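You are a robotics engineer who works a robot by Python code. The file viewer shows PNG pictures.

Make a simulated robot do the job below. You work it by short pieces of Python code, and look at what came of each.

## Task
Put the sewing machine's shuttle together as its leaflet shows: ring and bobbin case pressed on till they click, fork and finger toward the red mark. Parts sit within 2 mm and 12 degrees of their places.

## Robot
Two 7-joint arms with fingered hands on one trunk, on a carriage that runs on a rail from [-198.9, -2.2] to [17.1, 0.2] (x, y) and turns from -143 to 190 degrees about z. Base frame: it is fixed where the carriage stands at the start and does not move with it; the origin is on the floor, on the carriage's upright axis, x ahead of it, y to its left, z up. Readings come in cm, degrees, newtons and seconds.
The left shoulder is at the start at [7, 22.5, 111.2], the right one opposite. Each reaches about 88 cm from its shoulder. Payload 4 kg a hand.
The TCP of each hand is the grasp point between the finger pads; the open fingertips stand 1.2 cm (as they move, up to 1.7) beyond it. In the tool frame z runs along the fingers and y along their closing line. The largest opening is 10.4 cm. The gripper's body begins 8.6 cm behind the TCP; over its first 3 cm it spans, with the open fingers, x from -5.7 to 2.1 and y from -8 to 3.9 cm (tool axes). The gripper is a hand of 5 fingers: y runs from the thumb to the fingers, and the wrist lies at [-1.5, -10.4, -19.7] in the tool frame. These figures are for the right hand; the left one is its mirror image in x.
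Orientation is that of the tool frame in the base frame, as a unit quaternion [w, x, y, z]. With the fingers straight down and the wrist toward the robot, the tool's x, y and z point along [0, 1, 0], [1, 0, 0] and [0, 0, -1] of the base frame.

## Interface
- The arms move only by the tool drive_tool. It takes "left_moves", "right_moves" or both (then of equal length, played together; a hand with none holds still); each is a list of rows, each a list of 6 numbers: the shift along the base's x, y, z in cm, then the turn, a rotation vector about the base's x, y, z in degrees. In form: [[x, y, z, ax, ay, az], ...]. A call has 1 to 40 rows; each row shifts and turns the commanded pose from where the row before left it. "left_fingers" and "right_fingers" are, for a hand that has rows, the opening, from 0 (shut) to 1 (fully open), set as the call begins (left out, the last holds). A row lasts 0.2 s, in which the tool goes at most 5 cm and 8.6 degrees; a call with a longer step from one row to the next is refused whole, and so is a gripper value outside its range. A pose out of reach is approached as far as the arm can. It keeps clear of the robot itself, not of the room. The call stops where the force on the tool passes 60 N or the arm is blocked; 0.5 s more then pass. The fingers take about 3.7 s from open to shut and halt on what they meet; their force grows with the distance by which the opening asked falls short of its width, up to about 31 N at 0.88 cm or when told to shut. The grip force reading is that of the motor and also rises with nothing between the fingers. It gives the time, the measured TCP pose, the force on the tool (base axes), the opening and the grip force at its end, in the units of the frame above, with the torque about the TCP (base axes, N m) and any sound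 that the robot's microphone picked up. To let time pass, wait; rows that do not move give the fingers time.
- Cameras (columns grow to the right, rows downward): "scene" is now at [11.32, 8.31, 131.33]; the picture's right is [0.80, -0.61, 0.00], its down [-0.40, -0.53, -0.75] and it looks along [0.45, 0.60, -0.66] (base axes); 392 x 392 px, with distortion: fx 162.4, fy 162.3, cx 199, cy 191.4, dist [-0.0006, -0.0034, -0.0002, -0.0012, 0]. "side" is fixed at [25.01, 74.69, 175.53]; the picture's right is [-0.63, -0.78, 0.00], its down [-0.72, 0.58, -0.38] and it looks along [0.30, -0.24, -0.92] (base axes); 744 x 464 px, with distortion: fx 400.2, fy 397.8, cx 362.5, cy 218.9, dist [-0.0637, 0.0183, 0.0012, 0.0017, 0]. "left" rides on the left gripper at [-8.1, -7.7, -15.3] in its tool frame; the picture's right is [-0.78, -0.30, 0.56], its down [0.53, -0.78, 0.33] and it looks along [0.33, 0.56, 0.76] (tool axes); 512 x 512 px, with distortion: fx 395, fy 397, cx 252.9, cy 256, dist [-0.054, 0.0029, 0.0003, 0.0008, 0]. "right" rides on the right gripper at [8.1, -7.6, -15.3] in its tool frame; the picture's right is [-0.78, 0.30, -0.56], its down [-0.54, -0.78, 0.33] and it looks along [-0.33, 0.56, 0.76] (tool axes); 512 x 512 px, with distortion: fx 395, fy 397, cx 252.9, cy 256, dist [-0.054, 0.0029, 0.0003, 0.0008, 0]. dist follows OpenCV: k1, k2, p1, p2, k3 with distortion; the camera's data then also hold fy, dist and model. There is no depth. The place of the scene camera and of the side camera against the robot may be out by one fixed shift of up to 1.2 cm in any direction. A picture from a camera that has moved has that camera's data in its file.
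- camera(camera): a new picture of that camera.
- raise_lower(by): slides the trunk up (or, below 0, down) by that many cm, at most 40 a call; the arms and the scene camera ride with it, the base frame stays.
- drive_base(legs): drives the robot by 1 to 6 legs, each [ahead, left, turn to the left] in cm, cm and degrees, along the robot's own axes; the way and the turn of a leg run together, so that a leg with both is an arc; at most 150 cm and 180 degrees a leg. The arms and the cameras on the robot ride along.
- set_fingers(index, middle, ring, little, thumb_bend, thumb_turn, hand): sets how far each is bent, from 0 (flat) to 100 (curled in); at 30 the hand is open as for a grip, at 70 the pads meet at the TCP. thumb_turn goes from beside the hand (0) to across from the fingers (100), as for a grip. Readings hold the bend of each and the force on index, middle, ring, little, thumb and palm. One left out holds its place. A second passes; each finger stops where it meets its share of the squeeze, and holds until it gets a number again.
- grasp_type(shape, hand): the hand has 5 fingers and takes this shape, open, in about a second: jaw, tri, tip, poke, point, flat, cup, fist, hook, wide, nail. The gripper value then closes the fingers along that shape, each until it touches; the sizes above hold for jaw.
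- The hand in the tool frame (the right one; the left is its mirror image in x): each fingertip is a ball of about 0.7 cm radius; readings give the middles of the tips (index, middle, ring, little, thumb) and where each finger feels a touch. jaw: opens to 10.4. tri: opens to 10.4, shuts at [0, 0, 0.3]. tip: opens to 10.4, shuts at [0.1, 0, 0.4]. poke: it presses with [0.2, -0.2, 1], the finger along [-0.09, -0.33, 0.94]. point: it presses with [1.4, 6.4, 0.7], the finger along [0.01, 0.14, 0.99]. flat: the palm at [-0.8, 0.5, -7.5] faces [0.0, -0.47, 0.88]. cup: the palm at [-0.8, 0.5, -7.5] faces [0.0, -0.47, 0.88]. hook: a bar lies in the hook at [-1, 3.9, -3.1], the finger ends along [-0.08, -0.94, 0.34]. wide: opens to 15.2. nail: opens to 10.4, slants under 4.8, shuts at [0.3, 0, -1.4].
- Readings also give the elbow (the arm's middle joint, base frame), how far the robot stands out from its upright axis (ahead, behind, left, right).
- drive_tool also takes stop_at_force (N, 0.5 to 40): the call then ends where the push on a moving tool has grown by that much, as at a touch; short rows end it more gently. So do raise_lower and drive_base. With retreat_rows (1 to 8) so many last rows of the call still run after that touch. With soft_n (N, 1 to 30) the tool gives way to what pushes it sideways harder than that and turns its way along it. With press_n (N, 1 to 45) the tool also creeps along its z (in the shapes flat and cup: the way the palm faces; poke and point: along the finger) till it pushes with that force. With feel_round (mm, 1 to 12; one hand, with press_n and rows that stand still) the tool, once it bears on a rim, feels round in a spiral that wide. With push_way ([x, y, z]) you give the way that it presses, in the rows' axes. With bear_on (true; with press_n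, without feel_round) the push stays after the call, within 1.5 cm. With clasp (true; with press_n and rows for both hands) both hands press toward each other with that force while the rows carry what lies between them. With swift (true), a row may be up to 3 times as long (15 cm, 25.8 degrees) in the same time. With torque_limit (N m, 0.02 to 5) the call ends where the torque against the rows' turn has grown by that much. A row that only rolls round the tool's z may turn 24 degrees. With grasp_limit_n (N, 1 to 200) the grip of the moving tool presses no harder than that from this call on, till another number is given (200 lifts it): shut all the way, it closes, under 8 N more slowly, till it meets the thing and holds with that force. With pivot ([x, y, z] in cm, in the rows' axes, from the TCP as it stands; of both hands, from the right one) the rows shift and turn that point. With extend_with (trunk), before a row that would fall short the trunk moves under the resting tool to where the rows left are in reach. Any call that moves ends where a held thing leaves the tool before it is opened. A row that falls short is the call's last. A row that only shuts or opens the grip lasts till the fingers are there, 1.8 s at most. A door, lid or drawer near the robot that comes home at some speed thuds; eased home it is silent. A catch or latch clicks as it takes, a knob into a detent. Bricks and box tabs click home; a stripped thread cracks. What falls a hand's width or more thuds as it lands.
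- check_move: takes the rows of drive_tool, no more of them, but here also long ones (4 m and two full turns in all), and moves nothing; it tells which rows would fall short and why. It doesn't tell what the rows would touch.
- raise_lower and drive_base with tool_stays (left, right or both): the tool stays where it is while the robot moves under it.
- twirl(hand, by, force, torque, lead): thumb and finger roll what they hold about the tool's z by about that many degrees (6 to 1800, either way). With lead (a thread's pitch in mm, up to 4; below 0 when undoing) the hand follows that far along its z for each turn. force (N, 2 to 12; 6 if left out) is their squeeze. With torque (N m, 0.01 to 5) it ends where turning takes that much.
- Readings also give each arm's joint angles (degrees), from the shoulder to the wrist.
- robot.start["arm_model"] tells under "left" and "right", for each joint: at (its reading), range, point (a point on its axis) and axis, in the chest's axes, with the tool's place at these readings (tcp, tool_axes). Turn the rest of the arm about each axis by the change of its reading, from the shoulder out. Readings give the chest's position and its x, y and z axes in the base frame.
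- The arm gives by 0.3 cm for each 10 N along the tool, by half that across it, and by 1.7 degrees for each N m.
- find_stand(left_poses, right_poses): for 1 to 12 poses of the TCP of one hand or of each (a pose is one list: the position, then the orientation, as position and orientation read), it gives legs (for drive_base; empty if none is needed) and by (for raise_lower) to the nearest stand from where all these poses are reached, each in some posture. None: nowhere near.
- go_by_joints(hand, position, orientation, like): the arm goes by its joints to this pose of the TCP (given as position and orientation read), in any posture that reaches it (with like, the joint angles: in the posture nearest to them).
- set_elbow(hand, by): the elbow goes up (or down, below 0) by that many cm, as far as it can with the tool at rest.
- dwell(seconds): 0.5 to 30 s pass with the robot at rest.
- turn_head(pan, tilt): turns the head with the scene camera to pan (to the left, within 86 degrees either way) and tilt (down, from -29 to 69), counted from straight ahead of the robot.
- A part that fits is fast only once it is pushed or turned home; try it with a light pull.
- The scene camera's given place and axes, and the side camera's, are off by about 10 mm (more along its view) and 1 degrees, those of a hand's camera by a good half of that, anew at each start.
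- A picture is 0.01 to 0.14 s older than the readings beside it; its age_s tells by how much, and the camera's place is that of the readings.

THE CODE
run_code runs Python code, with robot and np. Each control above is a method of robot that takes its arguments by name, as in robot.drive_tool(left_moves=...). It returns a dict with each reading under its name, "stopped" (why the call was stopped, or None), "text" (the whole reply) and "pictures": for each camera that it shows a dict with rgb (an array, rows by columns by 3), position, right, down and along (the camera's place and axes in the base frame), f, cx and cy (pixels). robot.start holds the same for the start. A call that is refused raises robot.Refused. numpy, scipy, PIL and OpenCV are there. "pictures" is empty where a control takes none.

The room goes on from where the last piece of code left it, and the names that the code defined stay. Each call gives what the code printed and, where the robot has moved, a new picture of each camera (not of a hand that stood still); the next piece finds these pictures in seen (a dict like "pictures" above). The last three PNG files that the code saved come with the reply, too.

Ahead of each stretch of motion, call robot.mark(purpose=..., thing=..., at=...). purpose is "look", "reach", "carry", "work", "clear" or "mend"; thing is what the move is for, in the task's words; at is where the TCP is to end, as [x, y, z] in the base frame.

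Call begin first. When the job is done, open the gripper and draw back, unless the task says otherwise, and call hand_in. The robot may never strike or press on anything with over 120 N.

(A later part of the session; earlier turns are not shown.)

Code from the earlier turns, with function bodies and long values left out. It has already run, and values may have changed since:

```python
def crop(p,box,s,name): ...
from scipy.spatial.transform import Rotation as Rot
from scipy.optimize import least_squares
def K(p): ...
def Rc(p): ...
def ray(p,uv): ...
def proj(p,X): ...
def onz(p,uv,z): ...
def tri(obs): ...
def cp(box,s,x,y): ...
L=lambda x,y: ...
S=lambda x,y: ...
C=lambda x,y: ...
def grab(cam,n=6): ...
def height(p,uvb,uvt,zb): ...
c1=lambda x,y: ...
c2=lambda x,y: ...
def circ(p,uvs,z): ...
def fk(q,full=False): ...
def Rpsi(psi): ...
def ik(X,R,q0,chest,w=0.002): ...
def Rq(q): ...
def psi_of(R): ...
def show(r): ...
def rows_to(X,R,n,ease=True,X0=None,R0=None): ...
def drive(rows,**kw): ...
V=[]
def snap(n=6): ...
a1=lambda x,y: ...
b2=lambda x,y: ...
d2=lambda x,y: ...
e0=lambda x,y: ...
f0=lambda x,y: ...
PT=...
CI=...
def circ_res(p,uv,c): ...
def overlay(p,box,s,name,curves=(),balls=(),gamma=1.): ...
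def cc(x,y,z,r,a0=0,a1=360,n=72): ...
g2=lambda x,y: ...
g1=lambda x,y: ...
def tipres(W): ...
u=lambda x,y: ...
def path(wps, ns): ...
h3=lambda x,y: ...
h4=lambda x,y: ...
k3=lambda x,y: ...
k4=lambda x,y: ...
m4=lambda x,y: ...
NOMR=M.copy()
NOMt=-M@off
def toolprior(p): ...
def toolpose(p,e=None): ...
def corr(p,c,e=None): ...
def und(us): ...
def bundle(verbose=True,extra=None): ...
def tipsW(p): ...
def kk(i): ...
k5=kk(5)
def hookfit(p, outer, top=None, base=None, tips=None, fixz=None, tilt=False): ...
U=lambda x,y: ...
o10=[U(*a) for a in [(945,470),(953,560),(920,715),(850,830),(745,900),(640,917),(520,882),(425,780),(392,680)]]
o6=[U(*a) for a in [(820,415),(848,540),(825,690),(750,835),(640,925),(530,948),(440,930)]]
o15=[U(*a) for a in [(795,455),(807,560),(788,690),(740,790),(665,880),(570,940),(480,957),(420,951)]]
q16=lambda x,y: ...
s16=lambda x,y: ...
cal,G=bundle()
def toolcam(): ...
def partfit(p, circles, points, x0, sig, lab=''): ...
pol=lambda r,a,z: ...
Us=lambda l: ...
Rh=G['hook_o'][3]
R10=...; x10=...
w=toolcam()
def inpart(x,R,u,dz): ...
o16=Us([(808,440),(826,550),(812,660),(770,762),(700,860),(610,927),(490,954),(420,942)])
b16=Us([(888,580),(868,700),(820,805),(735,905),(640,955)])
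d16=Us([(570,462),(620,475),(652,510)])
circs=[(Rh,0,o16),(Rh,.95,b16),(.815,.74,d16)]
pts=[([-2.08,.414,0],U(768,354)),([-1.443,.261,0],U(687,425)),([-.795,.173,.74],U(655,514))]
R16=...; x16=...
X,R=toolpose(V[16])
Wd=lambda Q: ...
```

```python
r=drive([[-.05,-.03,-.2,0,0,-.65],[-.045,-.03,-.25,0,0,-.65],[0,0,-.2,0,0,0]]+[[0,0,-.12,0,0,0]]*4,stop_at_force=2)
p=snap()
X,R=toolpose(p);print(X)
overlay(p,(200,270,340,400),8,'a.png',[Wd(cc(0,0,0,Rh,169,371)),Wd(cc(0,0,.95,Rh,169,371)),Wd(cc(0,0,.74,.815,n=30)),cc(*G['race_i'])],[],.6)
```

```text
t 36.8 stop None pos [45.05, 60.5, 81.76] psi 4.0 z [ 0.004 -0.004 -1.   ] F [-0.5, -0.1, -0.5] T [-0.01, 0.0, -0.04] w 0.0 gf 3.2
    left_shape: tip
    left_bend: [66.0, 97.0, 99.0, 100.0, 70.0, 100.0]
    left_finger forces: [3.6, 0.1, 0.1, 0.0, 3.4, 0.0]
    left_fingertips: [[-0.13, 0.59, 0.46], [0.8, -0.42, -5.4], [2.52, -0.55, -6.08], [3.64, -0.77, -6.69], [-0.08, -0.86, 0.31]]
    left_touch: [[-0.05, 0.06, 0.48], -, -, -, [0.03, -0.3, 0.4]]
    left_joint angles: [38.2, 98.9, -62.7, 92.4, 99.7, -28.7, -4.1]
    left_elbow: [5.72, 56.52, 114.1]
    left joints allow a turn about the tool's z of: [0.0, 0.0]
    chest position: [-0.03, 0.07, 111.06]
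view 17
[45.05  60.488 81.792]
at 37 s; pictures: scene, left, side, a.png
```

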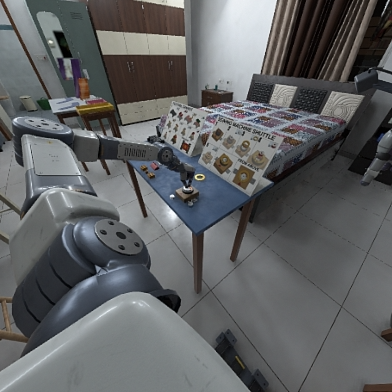

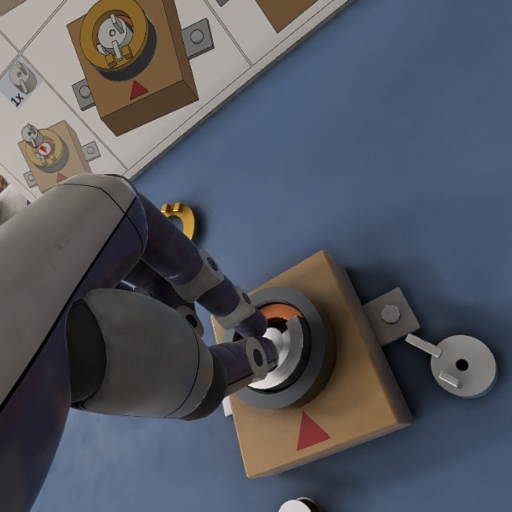

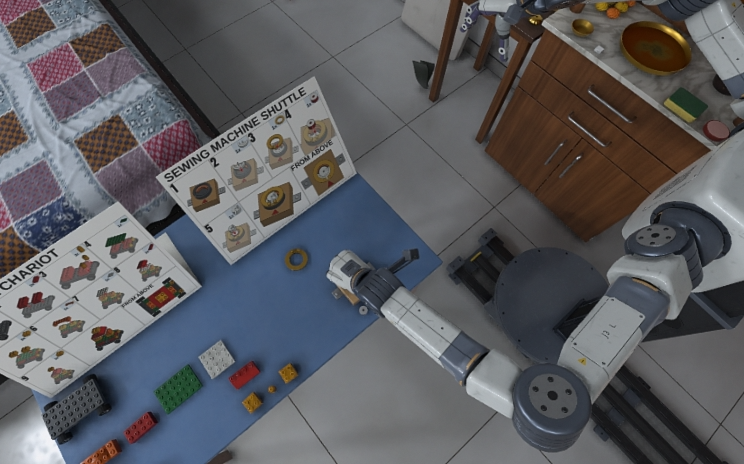

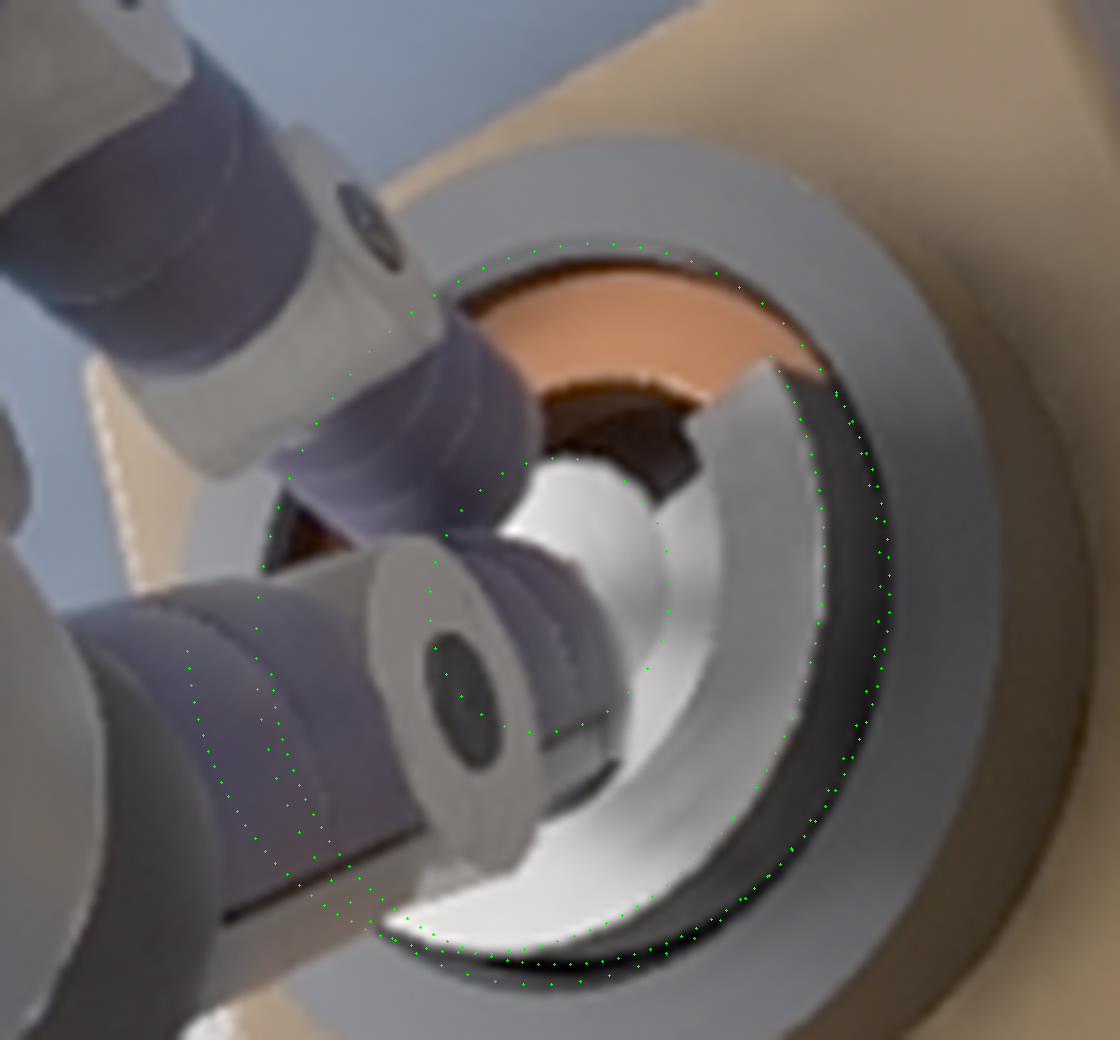

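```python
r=drive([[-.08,-.02,-.06,0,0,0]]+[[0,0,-.12,0,0,0]]*10,stop_at_force=2)
p=snap()
X,R=toolpose(p);print(X)
overlay(p,(200,270,340,400),8,'a.png',[Wd(cc(0,0,0,Rh,169,371)),cc(*G['race_i'])],[],.6)
```

```text
t 39.2 stop stopped in row 10 (left hand): the force on the tool changed by as much as was asked; the commanded pose now lies on the row's line, as far along as the tool got pos [45.04, 60.53, 80.91] psi 4.1 z [ 0.003 -0.006 -1.   ] F [-0.4, -0.4, 0.5] T [-0.03, -0.04, 0.02] w 0.0 gf 3.2
    left_shape: tip
    left_bend: [66.0, 97.0, 99.0, 100.0, 70.0, 100.0]
    left_finger forces: [3.9, 0.0, 0.0, 0.0, 3.5, 0.0]
    left_fingertips: [[-0.13, 0.59, 0.46], [0.8, -0.42, -5.4], [2.52, -0.55, -6.08], [3.64, -0.77, -6.69], [-0.09, -0.78, 0.31]]
    left_touch: [[0.07, 0.13, 0.55], -, -, -, [0.01, -0.32, 0.34]]
    left_joint angles: [37.6, 98.4, -63.3, 92.1, 99.4, -27.4, -4.1]
    left_elbow: [5.9, 56.21, 114.12]
    left joints allow a turn about the tool's z of: [0.0, 0.0]
    chest position: [-0.03, 0.05, 111.06]
    stopped in row 10 (left hand): the force on the tool changed by as much as was asked; the commanded pose now lies on the row's line, as far along as the tool got
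view 18
[45.033 60.468 80.943]
at 39 s; pictures: scene, left, side, a.png
```

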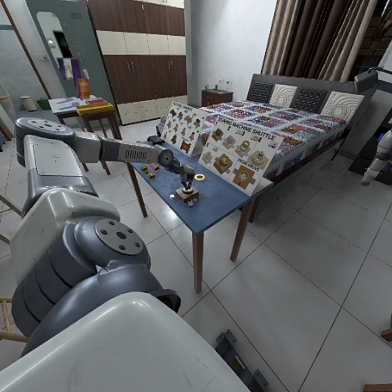

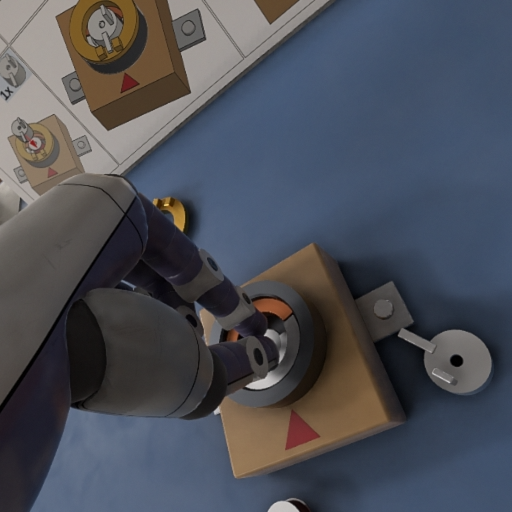

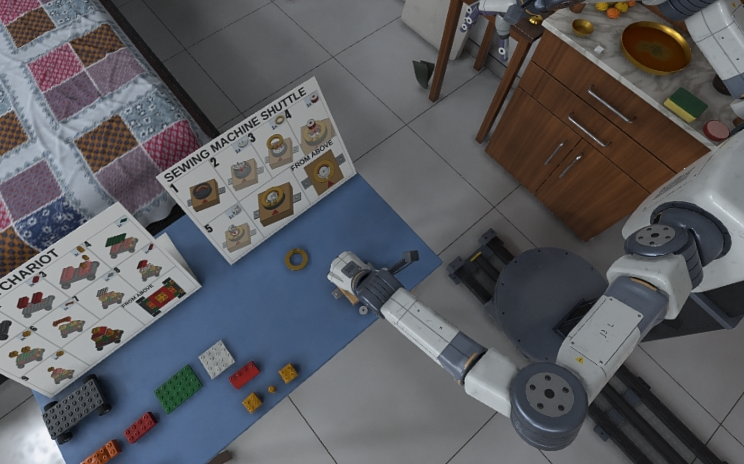

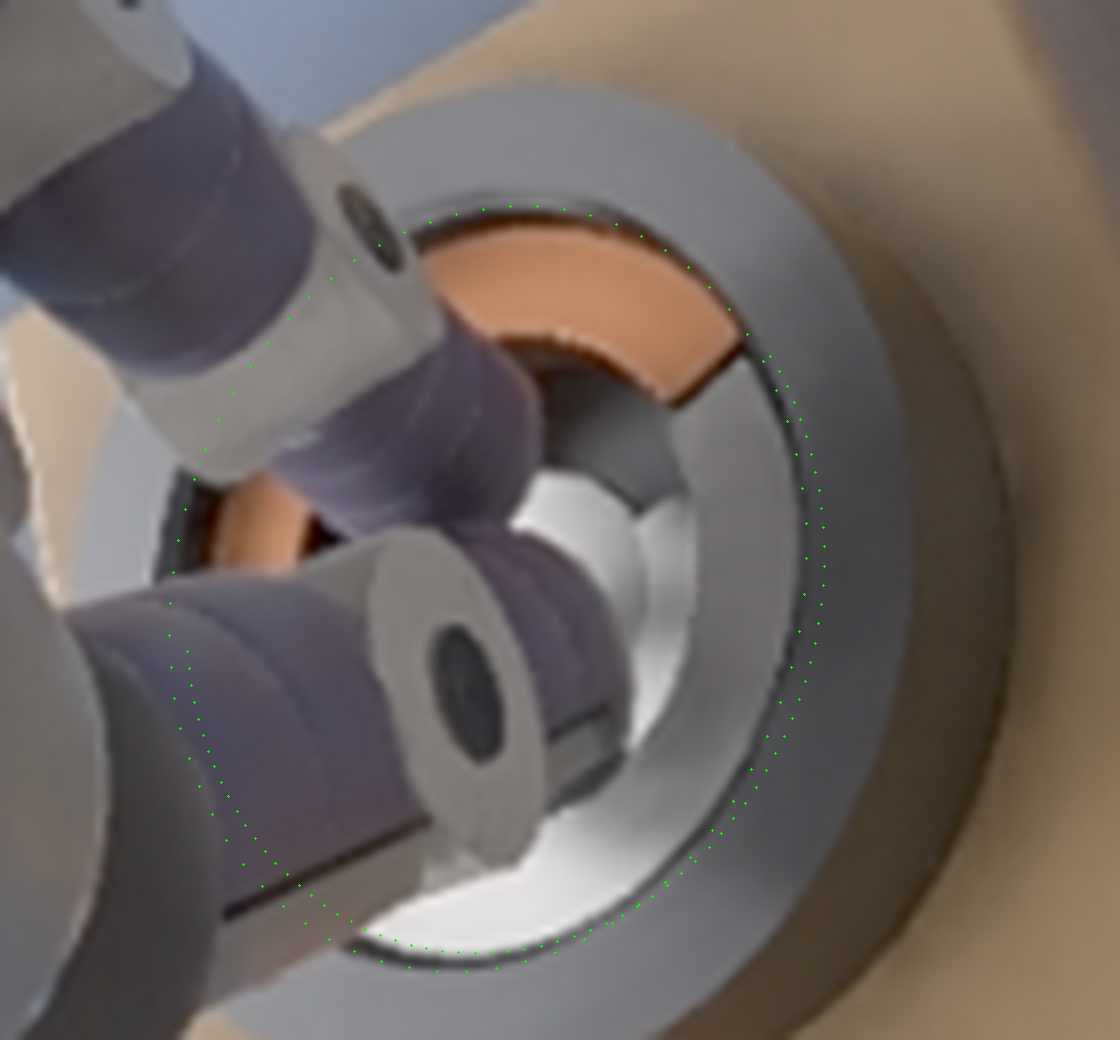

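```python
robot.mark(purpose='clear',thing='shuttle hook',at=[45,60.5,83.5])
r=drive([[-.04,-.02,-.06,0,0,0],[-.03,-.01,0,0,0,0],[0,0,.02,0,0,0],[0,0,.06,0,0,0],[0,0,.12,0,0,0],[0,0,.3,0,0,0],[0,0,.6,0,0,0],[0,0,.7,0,0,0]],left_fingers=0.1)
robot.mark(purpose='reach',thing='ring',at=[58.5,68.3,77.3])
r=drive(path([([47,62.5,85],25)],[5]),left_fingers=0.72)
p=snap()
overlay(p,(220,300,400,480),6,'a.png',[cc(*G['race_o'])],[],.6)
```

```text
t 41.9 stop None pos [44.91, 60.43, 82.82] psi 4.1 z [ 0.003 -0.006 -1.   ] F [0.0, 0.3, -0.1] T [-0.01, 0.02, 0.03] w 0.98 gf 0.0
    left_shape: tip
    left_bend: [65.0, 93.0, 95.0, 96.0, 67.0, 100.0]
    left_finger forces: [0.1, 0.0, 0.0, 0.0, 0.0, 0.1]
    left_fingertips: [[-0.13, 1.24, 0.4], [0.9, -0.35, -4.61], [2.38, -0.74, -5.57], [3.58, -0.81, -6.21], [0.02, -1.26, 0.34]]
    left_joint angles: [38.4, 99.8, -62.0, 93.1, 100.1, -29.5, -4.1]
    left_elbow: [5.33, 56.61, 115.01]
    left joints allow a turn about the tool's z of: [150.0, 0.0]
    chest position: [-0.04, 0.05, 111.06]
max step 1.0933344110563723 6.201478232268334
t 43.2 stop None pos [46.96, 62.47, 85.03] psi 24.7 z [ 0.003  0.001 -1.   ] F [0.6, -1.3, 0.0] T [0.01, 0.02, 0.01] w 7.62 gf 0.1
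    left_shape: tip
    left_bend: [41.0, 93.0, 95.0, 96.0, 40.0, 100.0]
    left_finger forces: [0.1, 0.1, 0.0, 0.0, 0.0, 0.0]
    left_fingertips: [[0.02, 4.41, 0.47], [0.9, -0.35, -4.61], [2.38, -0.74, -5.57], [3.58, -0.81, -6.21], [0.0, -4.66, 0.31]]
    left_joint angles: [37.3, 97.5, -54.5, 94.2, 73.4, -39.8, 35.4]
    left_elbow: [6.33, 56.33, 114.29]
    left joints allow a turn about the tool's z of: [120.0, -170.0]
    chest position: [-0.02, 0.07, 111.06]
view 19
at 43 s; pictures: scene, left, side, a.png
```

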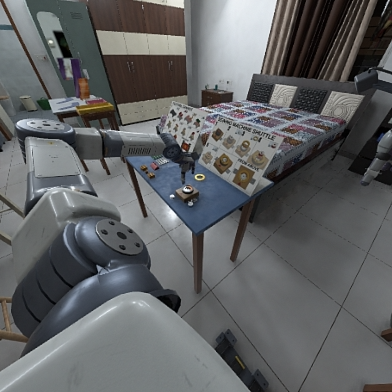

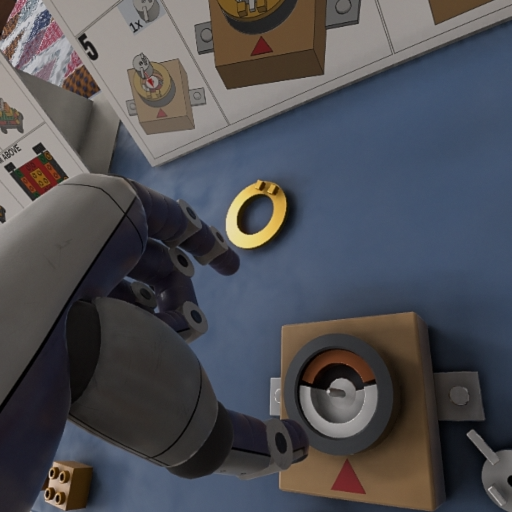

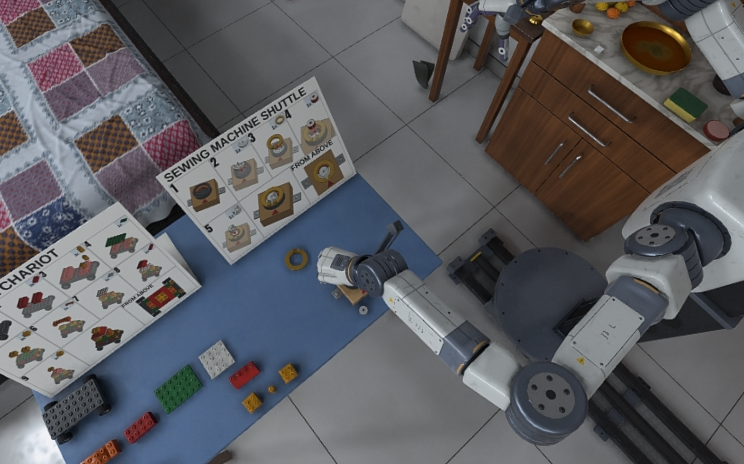

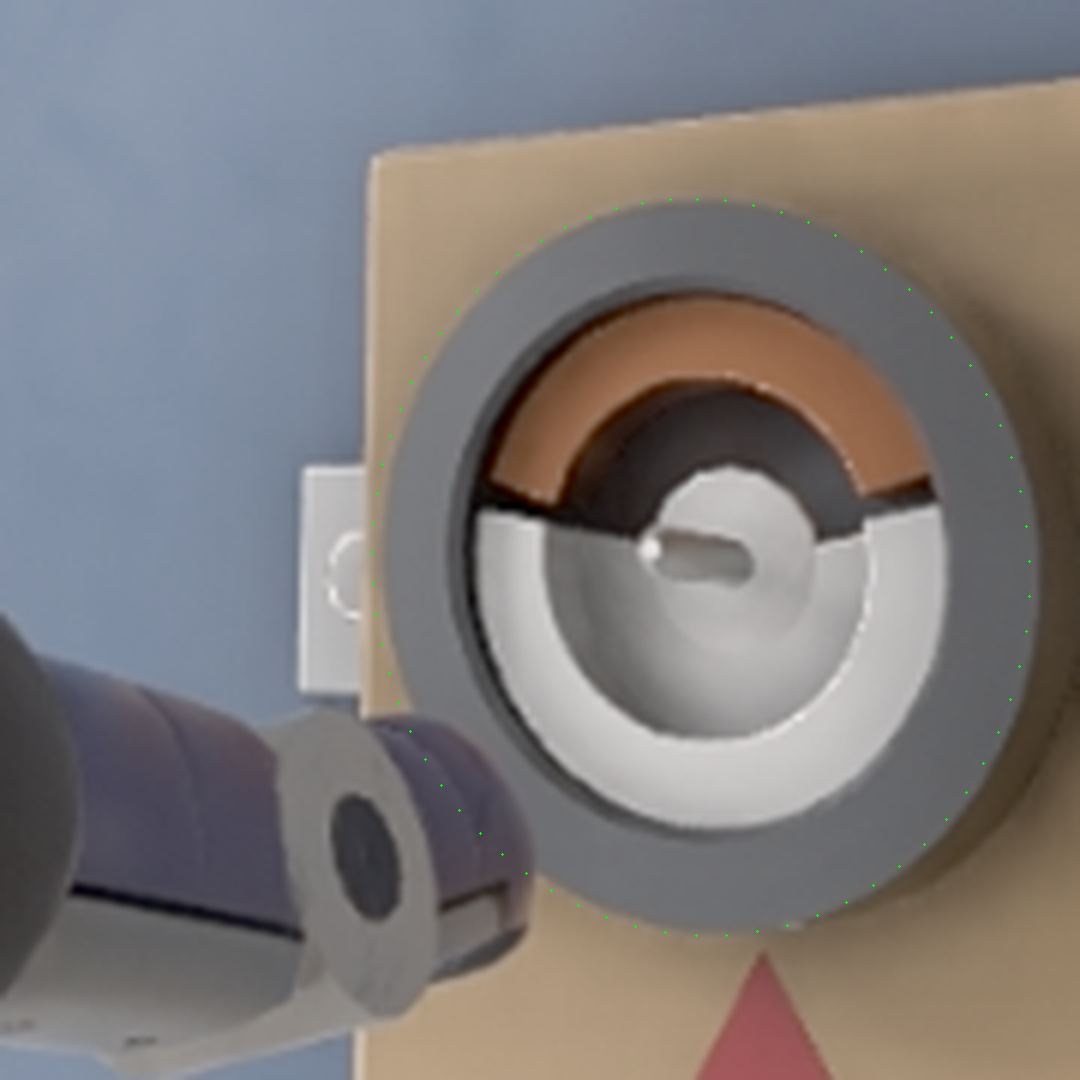

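```python
q19=lambda x,y:(19,cp((220,300),6,x,y))
CI['race_o'][1].extend([q19(*a) for a in [(700,198),(860,245),(990,385),(1039,580),(990,770),(870,893),(710,934),(385,560),(430,360),(550,238)]])
PT['tri_tip']+=[q19(763,948)];PT['blkFL']+=[q19(369,154)];PT['drvA']+=[q19(862,499)];PT['drvB']+=[q19(556,506)]
PT['post3']=[]
del PT['post3']
overlay(V[19],(215,170,300,260),12,'a.png',[cc(*G['ring_o'])],[],.8)
overlay(V[15],(200,20,285,105),12,'b.png',[cc(*G['ring_o'])],[],.8)
xr,Rr=partfit(V[19],[(G['race_o'][3],0,[u for i,u in CI['race_o'][1] if i==19])],[],[-1,-2,4.6,0,0,0],[9,9,.06,1,.1,.1],'race')
Q=lambda x,y:q19(x,y)[1]
xh,Rhh=partfit(V[19],[(1.46,0,[Q(*a) for a in [(545,580),(590,685),(710,738),(825,690),(872,580)]]),(Rh,0,[Q(*a) for a in [(477,570),(530,725),(620,805)]]),(.815,.74,[Q(*a) for a in [(670,490),(730,465),(795,495)]])],[([0,0,-.92],Q(650,548)),([0,0,.74],Q(730,561)),([2.07,.41,0],Q(478,507)),([-1.443,.261,0],Q(864,518))],[-1,-2,xr[2]+.4,0,0,0],[9,9,.1,99,9,9],'hook')
print('hook-race',toolpose(V[19])[1]@(xh[:3]-xr[:3]),'axis',psi_of(toolpose(V[19])[1])-xh[3])
```

```text
race in tool [-1.013 -2.678  4.626  0.    -0.009 -0.021] sd [0.014 0.012 0.036 1.    0.099 0.099] rms 0.75
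hook in tool [-0.967 -2.688  4.998 23.769 -0.192  0.303] sd [0.027 0.017 0.07  0.504 0.671 0.684] rms 0.80
hook-race [-0.028  0.037 -0.373] axis 1.0441936166235202
at 43 s; pictures: a.png, b.png
```

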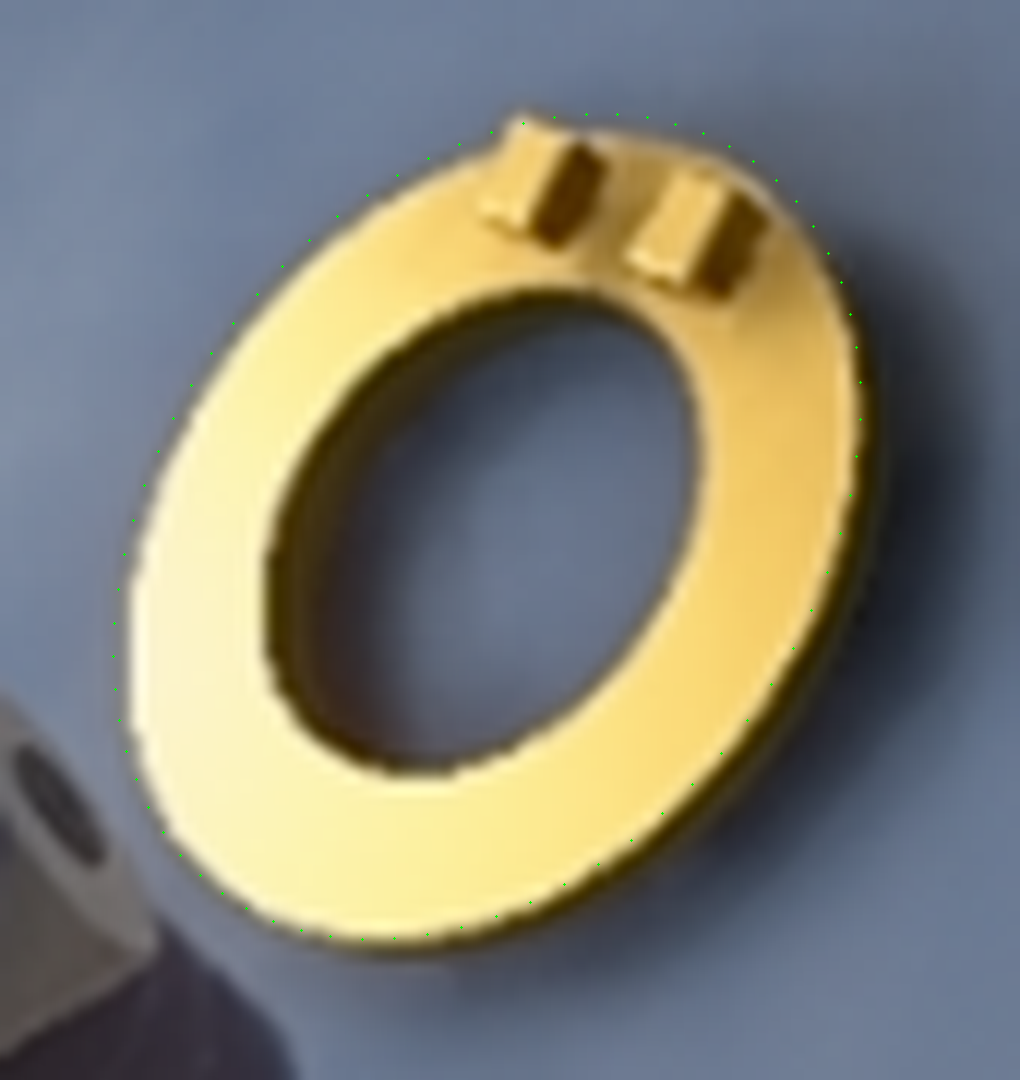

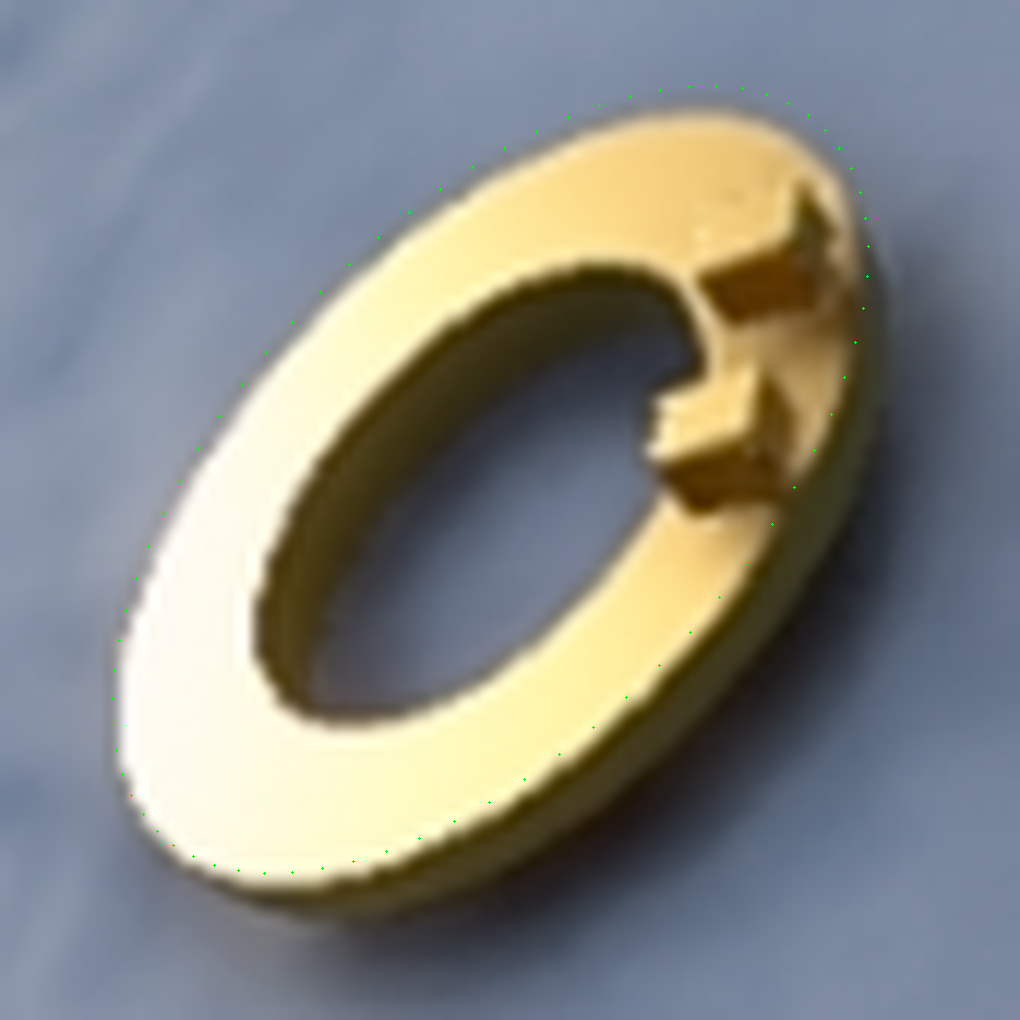

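```python
r19=lambda x,y:(19,cp((215,170),12,x,y)); r15=lambda x,y:(15,cp((200,20),12,x,y))
CI['ring_o'][1].extend([r19(*a) for a in [(640,130),(800,225),(862,410),(820,610),(700,790),(540,912),(390,942),(230,890),(130,650),(190,410),(350,218)]]+[r15(*a) for a in [(700,108),(810,150),(750,575),(600,742),(430,855),(280,886),(160,835),(117,690),(190,470),(350,280),(540,152)]])
CI['ring_i']=([58.5,68.3,76.9,1.75],[r19(*a) for a in [(550,285),(665,330),(706,460),(665,610),(560,722),(420,777),(300,725),(264,610),(310,440),(420,330)]]+[r15(*a) for a in [(610,260),(680,285),(600,590),(480,688),(350,727),(275,695),(252,630),(310,470),(450,325)]])
PT['Lig']=[r19(527,228),r15(695,277)];PT['Log']=[r19(578,140),r15(795,243)];PT['Lof']=[r19(520,115),r15(802,178)]
PT['Rig']=[r19(627,258),r15(655,397)];PT['Rog']=[r19(680,168),r15(758,360)];PT['Rof']=[r19(737,190),r15(750,432)];PT['Rif']=[r19(686,282),r15(645,465)]
PT['RifB']=[r19(720,303),r15(695,516)]
cal,G=bundle(False)
for k in ('race_o','ring_o','ring_i','Lig','Log','Lof','Rig','Rog','Rof','Rif','RifB','hook_o'): print(k,G[k])
c=(G['ring_o'][:3]+G['ring_i'][:3])/2
fd=np.degrees(np.arctan2(*(sum(G[k] for k in ('Lig','Log','Lof','Rig','Rog','Rof'))/6-c)[1::-1]));print('fork dir',fd)
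Rf=Rot.from_euler('z',-fd,degrees=True).as_matrix()
for k in ('Lig','Log','Lof','Rig','Rog','Rof','Rif','RifB'): print(k,Rf@(G[k]-c))
w=corr(V[15],cal)
for dz in (.25,.3,.35,.4): print(dz,[round(np.linalg.norm(onz(w,r15(*a)[1],c[2]-dz)[:2]-c[:2]),2) for a in [(320,916),(470,880),(640,760),(790,590)]])
for dz in (.6,.7,.8): print(dz,[round(np.linalg.norm(onz(w,r15(*a)[1],c[2]-dz)[:2]-c[:2]),2) for a in [(315,670),(380,515),(500,400),(630,335)]])
RING=c
for ps in (90,100):
    rows=path([([c[0],c[1],77.3],ps),([c[0]-2,c[1]-1,82],ps-20),([44.9,60.45,82.5],ps-151),([44.9,60.45,81],ps-151)],[12,4,21,2])
    print(ps,robot.check_move(left_moves=rows)['text'])
```

```text
rms 0.7091264039163312 cal [ 0.274  0.513  0.677 -0.02   0.08   0.574] [0.079 0.065 0.137 0.117 0.12  0.235]
race_o [44.909 60.444 80.311  2.899]
ring_o [58.487 68.352 76.754  2.944]
ring_i [58.495 68.36  76.733  1.777]
Lig [60.4   67.802 77.164]
Log [61.004 67.46  77.101]
Lof [61.261 67.859 77.176]
Rig [59.837 66.912 77.283]
Rog [60.458 66.58  77.214]
Rof [60.194 66.17  77.15 ]
Rif [59.571 66.495 77.234]
RifB [59.627 66.488 76.774]
hook_o [44.811 48.121 77.029  2.109]
fork dir -31.060682788407142
Lig [1.921 0.511 0.42 ]
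Log [2.615 0.529 0.358]
Lof [2.629 1.004 0.432]
Rig [ 1.898 -0.543  0.54 ]
Rog [ 2.601 -0.507  0.471]
Rof [ 2.587 -0.994  0.407]
Rif [ 1.885 -1.037  0.491]
RifB [ 1.937 -1.014  0.03 ]
0.25 [np.float64(2.99), np.float64(3.05), np.float64(3.02), np.float64(3.02)]
0.3 [np.float64(2.95), np.float64(2.99), np.float64(2.94), np.float64(2.95)]
0.35 [np.float64(2.91), np.float64(2.93), np.float64(2.87), np.float64(2.88)]
0.4 [np.float64(2.87), np.float64(2.87), np.float64(2.8), np.float64(2.82)]
0.6 [np.float64(1.74), np.float64(1.71), np.float64(1.65), np.float64(1.72)]
0.7 [np.float64(1.83), np.float64(1.88), np.float64(1.81), np.float64(1.83)]
0.8 [np.float64(1.93), np.float64(2.04), np.float64(1.97), np.float64(1.95)]
max step 1.8602114136686576 8.340615886162475
90 every row is in reach
left fingertips at the last pose, as now bent (base frame): [[46.9, 56.6, 80.7], [45.4, 61.1, 85.8], [46.5, 62.2, 86.6], [47.5, 62.9, 87.3], [42.5, 64.5, 80.8]]
max step 1.8602114136686576 9.28819444444445
100 every row is in reach
left fingertips at the last pose, as now bent (base frame): [[47.5, 57.0, 80.7], [45.2, 61.2, 85.8], [46.2, 62.5, 86.6], [47.0, 63.3, 87.3], [41.8, 64.0, 80.8]]
at 43 s; pictures: scene, side
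```

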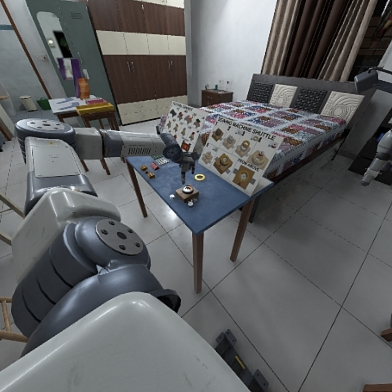

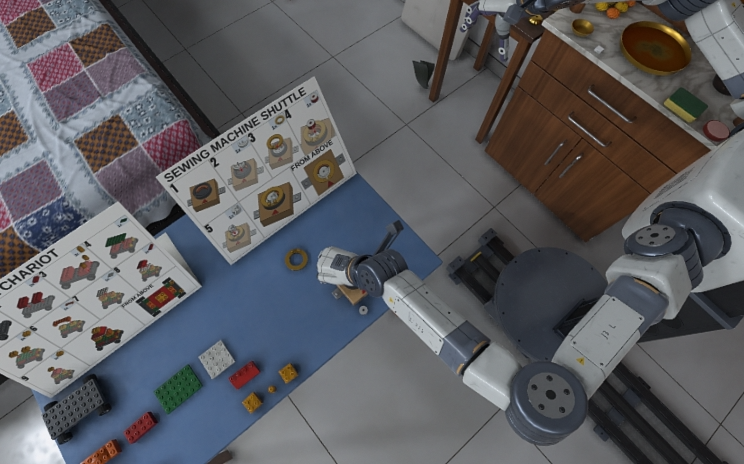

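```python
robot.mark(purpose='reach',thing='ring',at=[58.5,68.4,77.1])
r=drive(path([([55,67,82.6],68),([58.47,68.4,78.6],90)],[7,5]),left_fingers=0.66)
p=snap()
print(toolpose(p))
overlay(p,(190,240,370,460),5,'a.png',[cc(*G['ring_o']),cc(*G['ring_i'])],tipsW(p),.8)
```

```text
max step 1.8114620652463282 8.192040985955988
t 46.1 stop None pos [58.16, 68.32, 78.55] psi 90.1 z [ 0.    -0.004 -1.   ] F [-0.7, -0.3, 0.0] T [0.01, -0.01, -0.02] w 6.96 gf 0.0
    left_shape: tip
    left_bend: [43.0, 93.0, 95.0, 96.0, 43.0, 100.0]
    left_finger forces: [0.1, 0.0, 0.0, 0.1, 0.0, 0.1]
    left_fingertips: [[-0.01, 4.11, 0.37], [0.9, -0.35, -4.61], [2.51, -0.69, -5.52], [3.76, -0.75, -6.25], [0.0, -4.16, 0.31]]
    left_joint angles: [58.0, 52.8, -48.4, 45.7, 30.0, -79.8, 80.9]
    left_elbow: [26.21, 48.4, 100.67]
    left joints allow a turn about the tool's z of: [100.0, -20.0]
    chest position: [-0.03, 0.06, 111.06]
view 20
(array([58.201, 68.296, 78.658]), array([[-1.   , -0.003,  0.   ],
       [-0.003,  1.   , -0.004],
       [-0.   , -0.004, -1.   ]]))
at 46 s; pictures: scene, left, side, a.png
```

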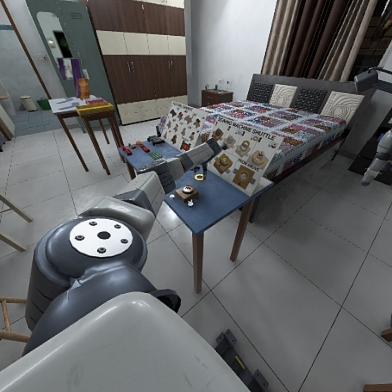

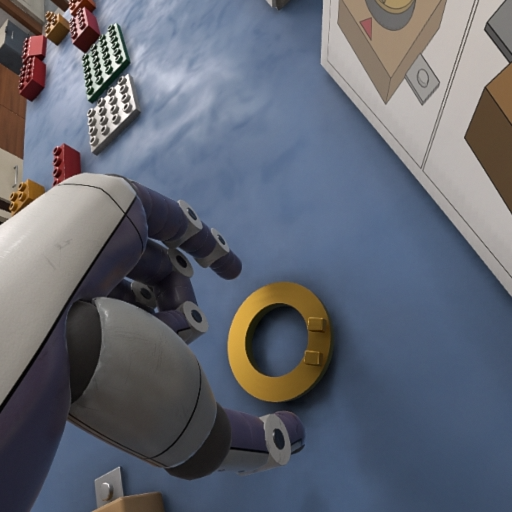

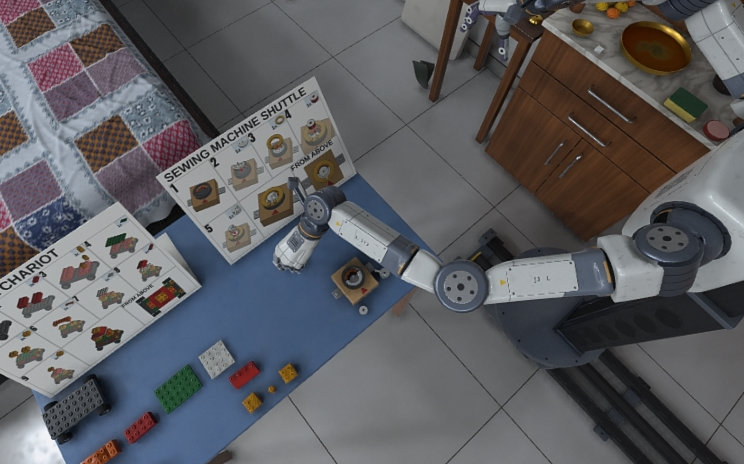

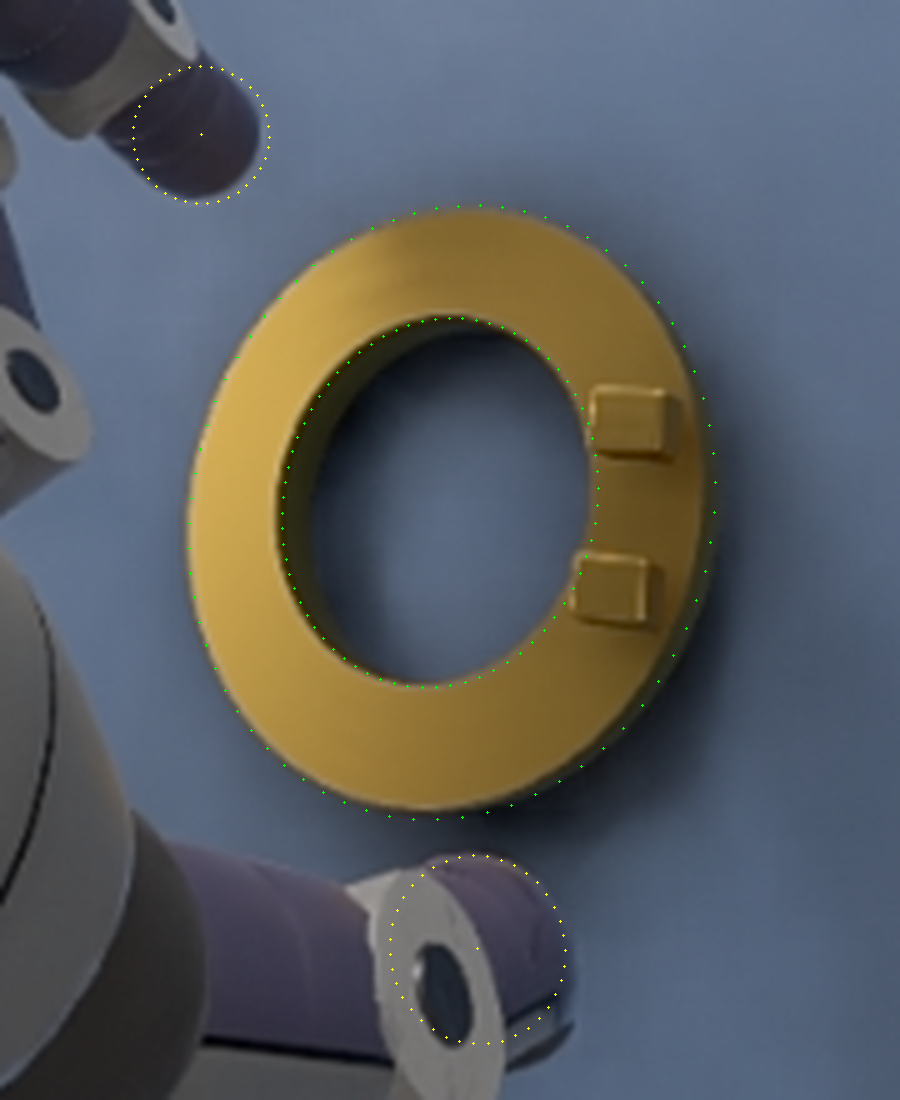

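```python
r20=lambda x,y:(20,cp((190,240),5,x,y))
ro=[r20(*a) for a in [(470,208),(600,252),(675,350),(703,480),(675,625),(600,735),(520,790),(420,810),(300,772),(215,660),(187,530),(220,385),(320,255)]]
ri=[r20(*a) for a in [(450,316),(535,348),(591,490),(520,648),(425,686),(330,645),(277,520),(305,405),(370,338)]]
CI['ring_o'][1].extend(ro);CI['ring_i'][1].extend(ri)
for k,a in {'Lig':(592,453),'Log':(664,456),'Lof':(667,387),'Rig':(578,551),'Rog':(649,556),'Rof':(645,625),'Rif':(571,620)}.items(): PT[k].append(r20(*a))
cal,G=bundle(False)
print(G['ring_o'],G['ring_i'],G['race_o'])
X,R=toolpose(V[20]);c=(G['ring_o'][:3]+G['ring_i'][:3])/2
fd=np.degrees(np.arctan2(*(sum(G[k] for k in ('Lig','Log','Lof','Rig','Rog','Rof'))/6-c)[1::-1]));print('fork dir',fd)
d=c-X;print('ring - tcp',d,R.T@d)
dx,dy=d[0]-.02,d[1]+.03
r=drive([[dx*.5,dy*.5,-.3,.1,0,0],[dx*.5,dy*.5,-.4,.1,0,0],[0,0,-.3,0,0,0]]+[[0,0,-.12,0,0,0]]*7,stop_at_force=3)
p=snap()
print(toolpose(p))
overlay(p,(190,240,370,460),5,'a.png',[cc(*G['ring_o']),cc(*G['ring_i'])],tipsW(p),.8)
```

```text
rms 0.7612384943474229 cal [0.22  0.548 0.626 0.127 0.151 0.437] [0.064 0.06  0.126 0.106 0.117 0.163]
[58.432 68.412 76.693  2.931] [58.445 68.404 76.682  1.788] [44.868 60.445 80.304  2.902]
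fork dir -31.26928844591598
ring - tcp [ 0.206  0.139 -2.005] [-0.205  0.153  2.004]
t 48.7 stop stopped in row 10 (left hand): the force on the tool changed by as much as was asked; the commanded pose now lies on the row's line, as far along as the tool got pos [58.57, 68.42, 77.22] psi 90.2 z [-0.004  0.004 -1.   ] F [-0.2, 0.0, 2.3] T [0.02, 0.01, 0.02] w 6.96 gf 0.0
    left_shape: tip
    left_bend: [43.0, 93.0, 95.0, 96.0, 43.0, 100.0]
    left_finger forces: [0.9, 0.1, 0.1, 0.1, 0.9, 0.1]
    left_fingertips: [[-0.05, 4.21, 0.4], [0.9, -0.35, -4.61], [2.51, -0.69, -5.52], [3.76, -0.75, -6.25], [0.0, -4.16, 0.31]]
    left_touch: [[-0.25, 4.57, 1.27], -, -, -, [-0.43, -4.63, 1.11]]
    left_joint angles: [58.1, 50.7, -48.7, 41.5, 28.8, -77.3, 80.4]
    left_elbow: [27.07, 47.89, 100.29]
    left joints allow a turn about the tool's z of: [100.0, -20.0]
    chest position: [-0.05, 0.03, 111.06]
    stopped in row 10 (left hand): the force on the tool changed by as much as was asked; the commanded pose now lies on the row's line, as far along as the tool got
view 21
(array([58.523, 68.437, 77.173]), array([[-1.   , -0.002, -0.006],
       [-0.002,  1.   ,  0.003],
       [ 0.006,  0.003, -1.   ]]))
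at 49 s; pictures: scene, left, side, a.png
```

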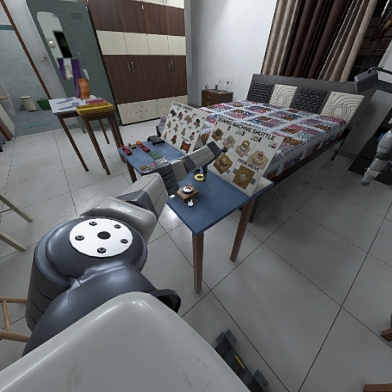

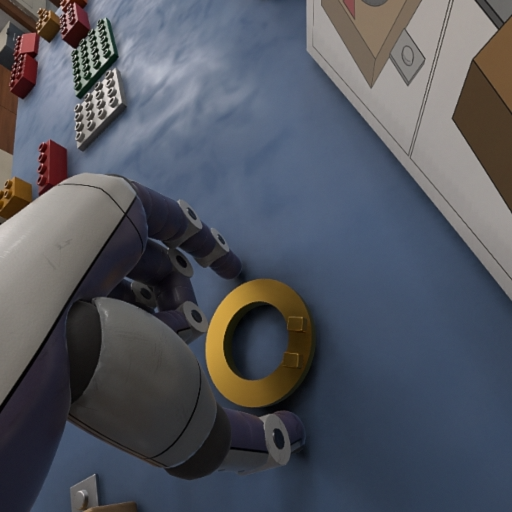

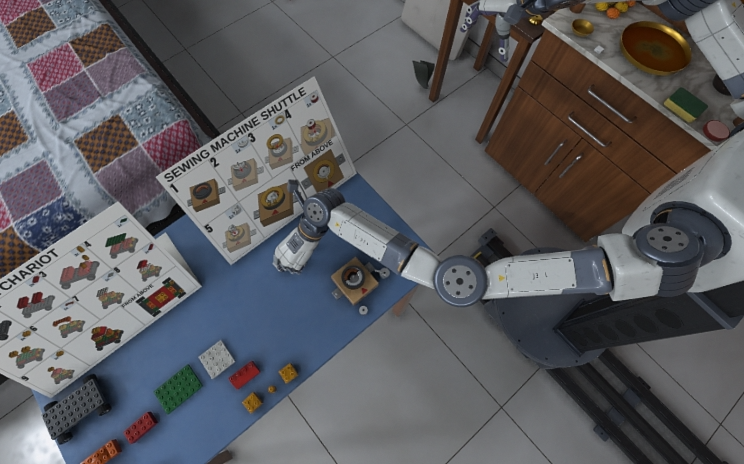

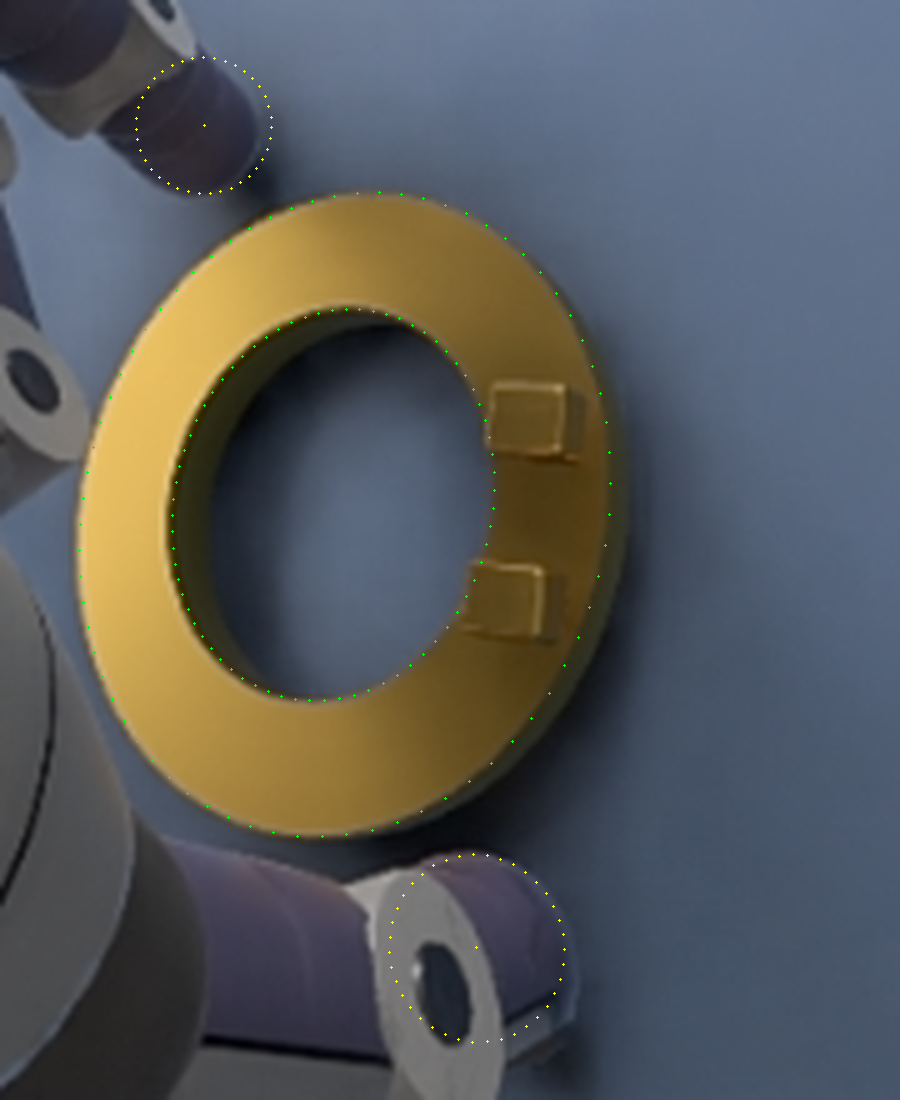

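```python
r=drive([[-.1,0,0,0,0,0]]+[[0,0,0,0,0,0]]*3,left_fingers=0.0,grasp_limit_n=8)
p=snap(3)
overlay(p,(190,240,370,460),5,'a.png',[cc(*G['ring_o']),cc(*G['ring_i'])],tipsW(p),.8)
ff=r['left_finger forces']
if min(ff[0],ff[4])>3 and r['left_gripper_width']>5:
    robot.mark(purpose='carry',thing='ring',at=[44.9,60.45,81.2])
    r=drive([[0,0,.15,0,0,0],[0,0,.45,0,0,0],[0,0,.6,0,0,0],[0,0,.4,0,0,0]])
    p=snap(4)
    overlay(p,(190,240,370,460),5,'b.png',[],tipsW(p),.8)
```

```text
t 50.0 stop None pos [58.43, 68.48, 77.24] psi 90.2 z [-0.004  0.004 -1.   ] F [-1.1, -0.1, 1.2] T [0.01, -0.05, 0.01] w 5.36 gf 7.2
    left_mean force: [0.15, 0.16, 2.82]
    left_shape: tip
    left_bend: [50.0, 93.0, 96.0, 97.0, 49.0, 100.0]
    left_finger forces: [3.4, 0.0, 0.0, 0.0, 3.2, 0.0]
    left_fingertips: [[-0.1, 3.25, 0.35], [0.87, -0.24, -4.8], [2.48, -0.59, -5.6], [3.58, -0.74, -6.18], [-0.02, -3.54, 0.33]]
    left_touch: [[-0.3, 3.03, 0.66], -, -, -, [-0.11, -3.22, 0.52]]
    left_joint angles: [58.0, 50.9, -48.6, 41.9, 28.9, -77.4, 80.5]
    left_elbow: [26.98, 47.87, 100.12]
    left joints allow a turn about the tool's z of: [100.0, -20.0]
    chest position: [-0.06, 0.03, 111.06]
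view 22
t 51.4 stop None pos [58.27, 68.51, 78.65] psi 90.2 z [-0.004  0.002 -1.   ] F [-1.2, -0.8, -1.4] T [0.01, 0.0, 0.0] w 3.86 gf 7.3
    left_shape: tip
    left_bend: [56.0, 100.0, 100.0, 100.0, 54.0, 100.0]
    left_finger forces: [3.7, 0.1, 0.1, 0.0, 3.8, 0.0]
    left_fingertips: [[-0.02, 2.49, 0.46], [0.89, -0.13, -5.79], [2.5, -0.45, -6.44], [3.66, -0.57, -6.86], [0.03, -2.85, 0.32]]
    left_touch: [[-0.16, 2.75, 1.29], -, -, -, [0.05, -3.06, 1.06]]
    left_joint angles: [58.4, 52.2, -48.1, 44.4, 29.1, -79.7, 80.1]
    left_elbow: [26.46, 48.07, 100.63]
    left joints allow a turn about the tool's z of: [100.0, -20.0]
    chest position: [-0.02, 0.07, 111.06]
view 23
at 51 s; pictures: scene, left, side, a.png, b.png
```

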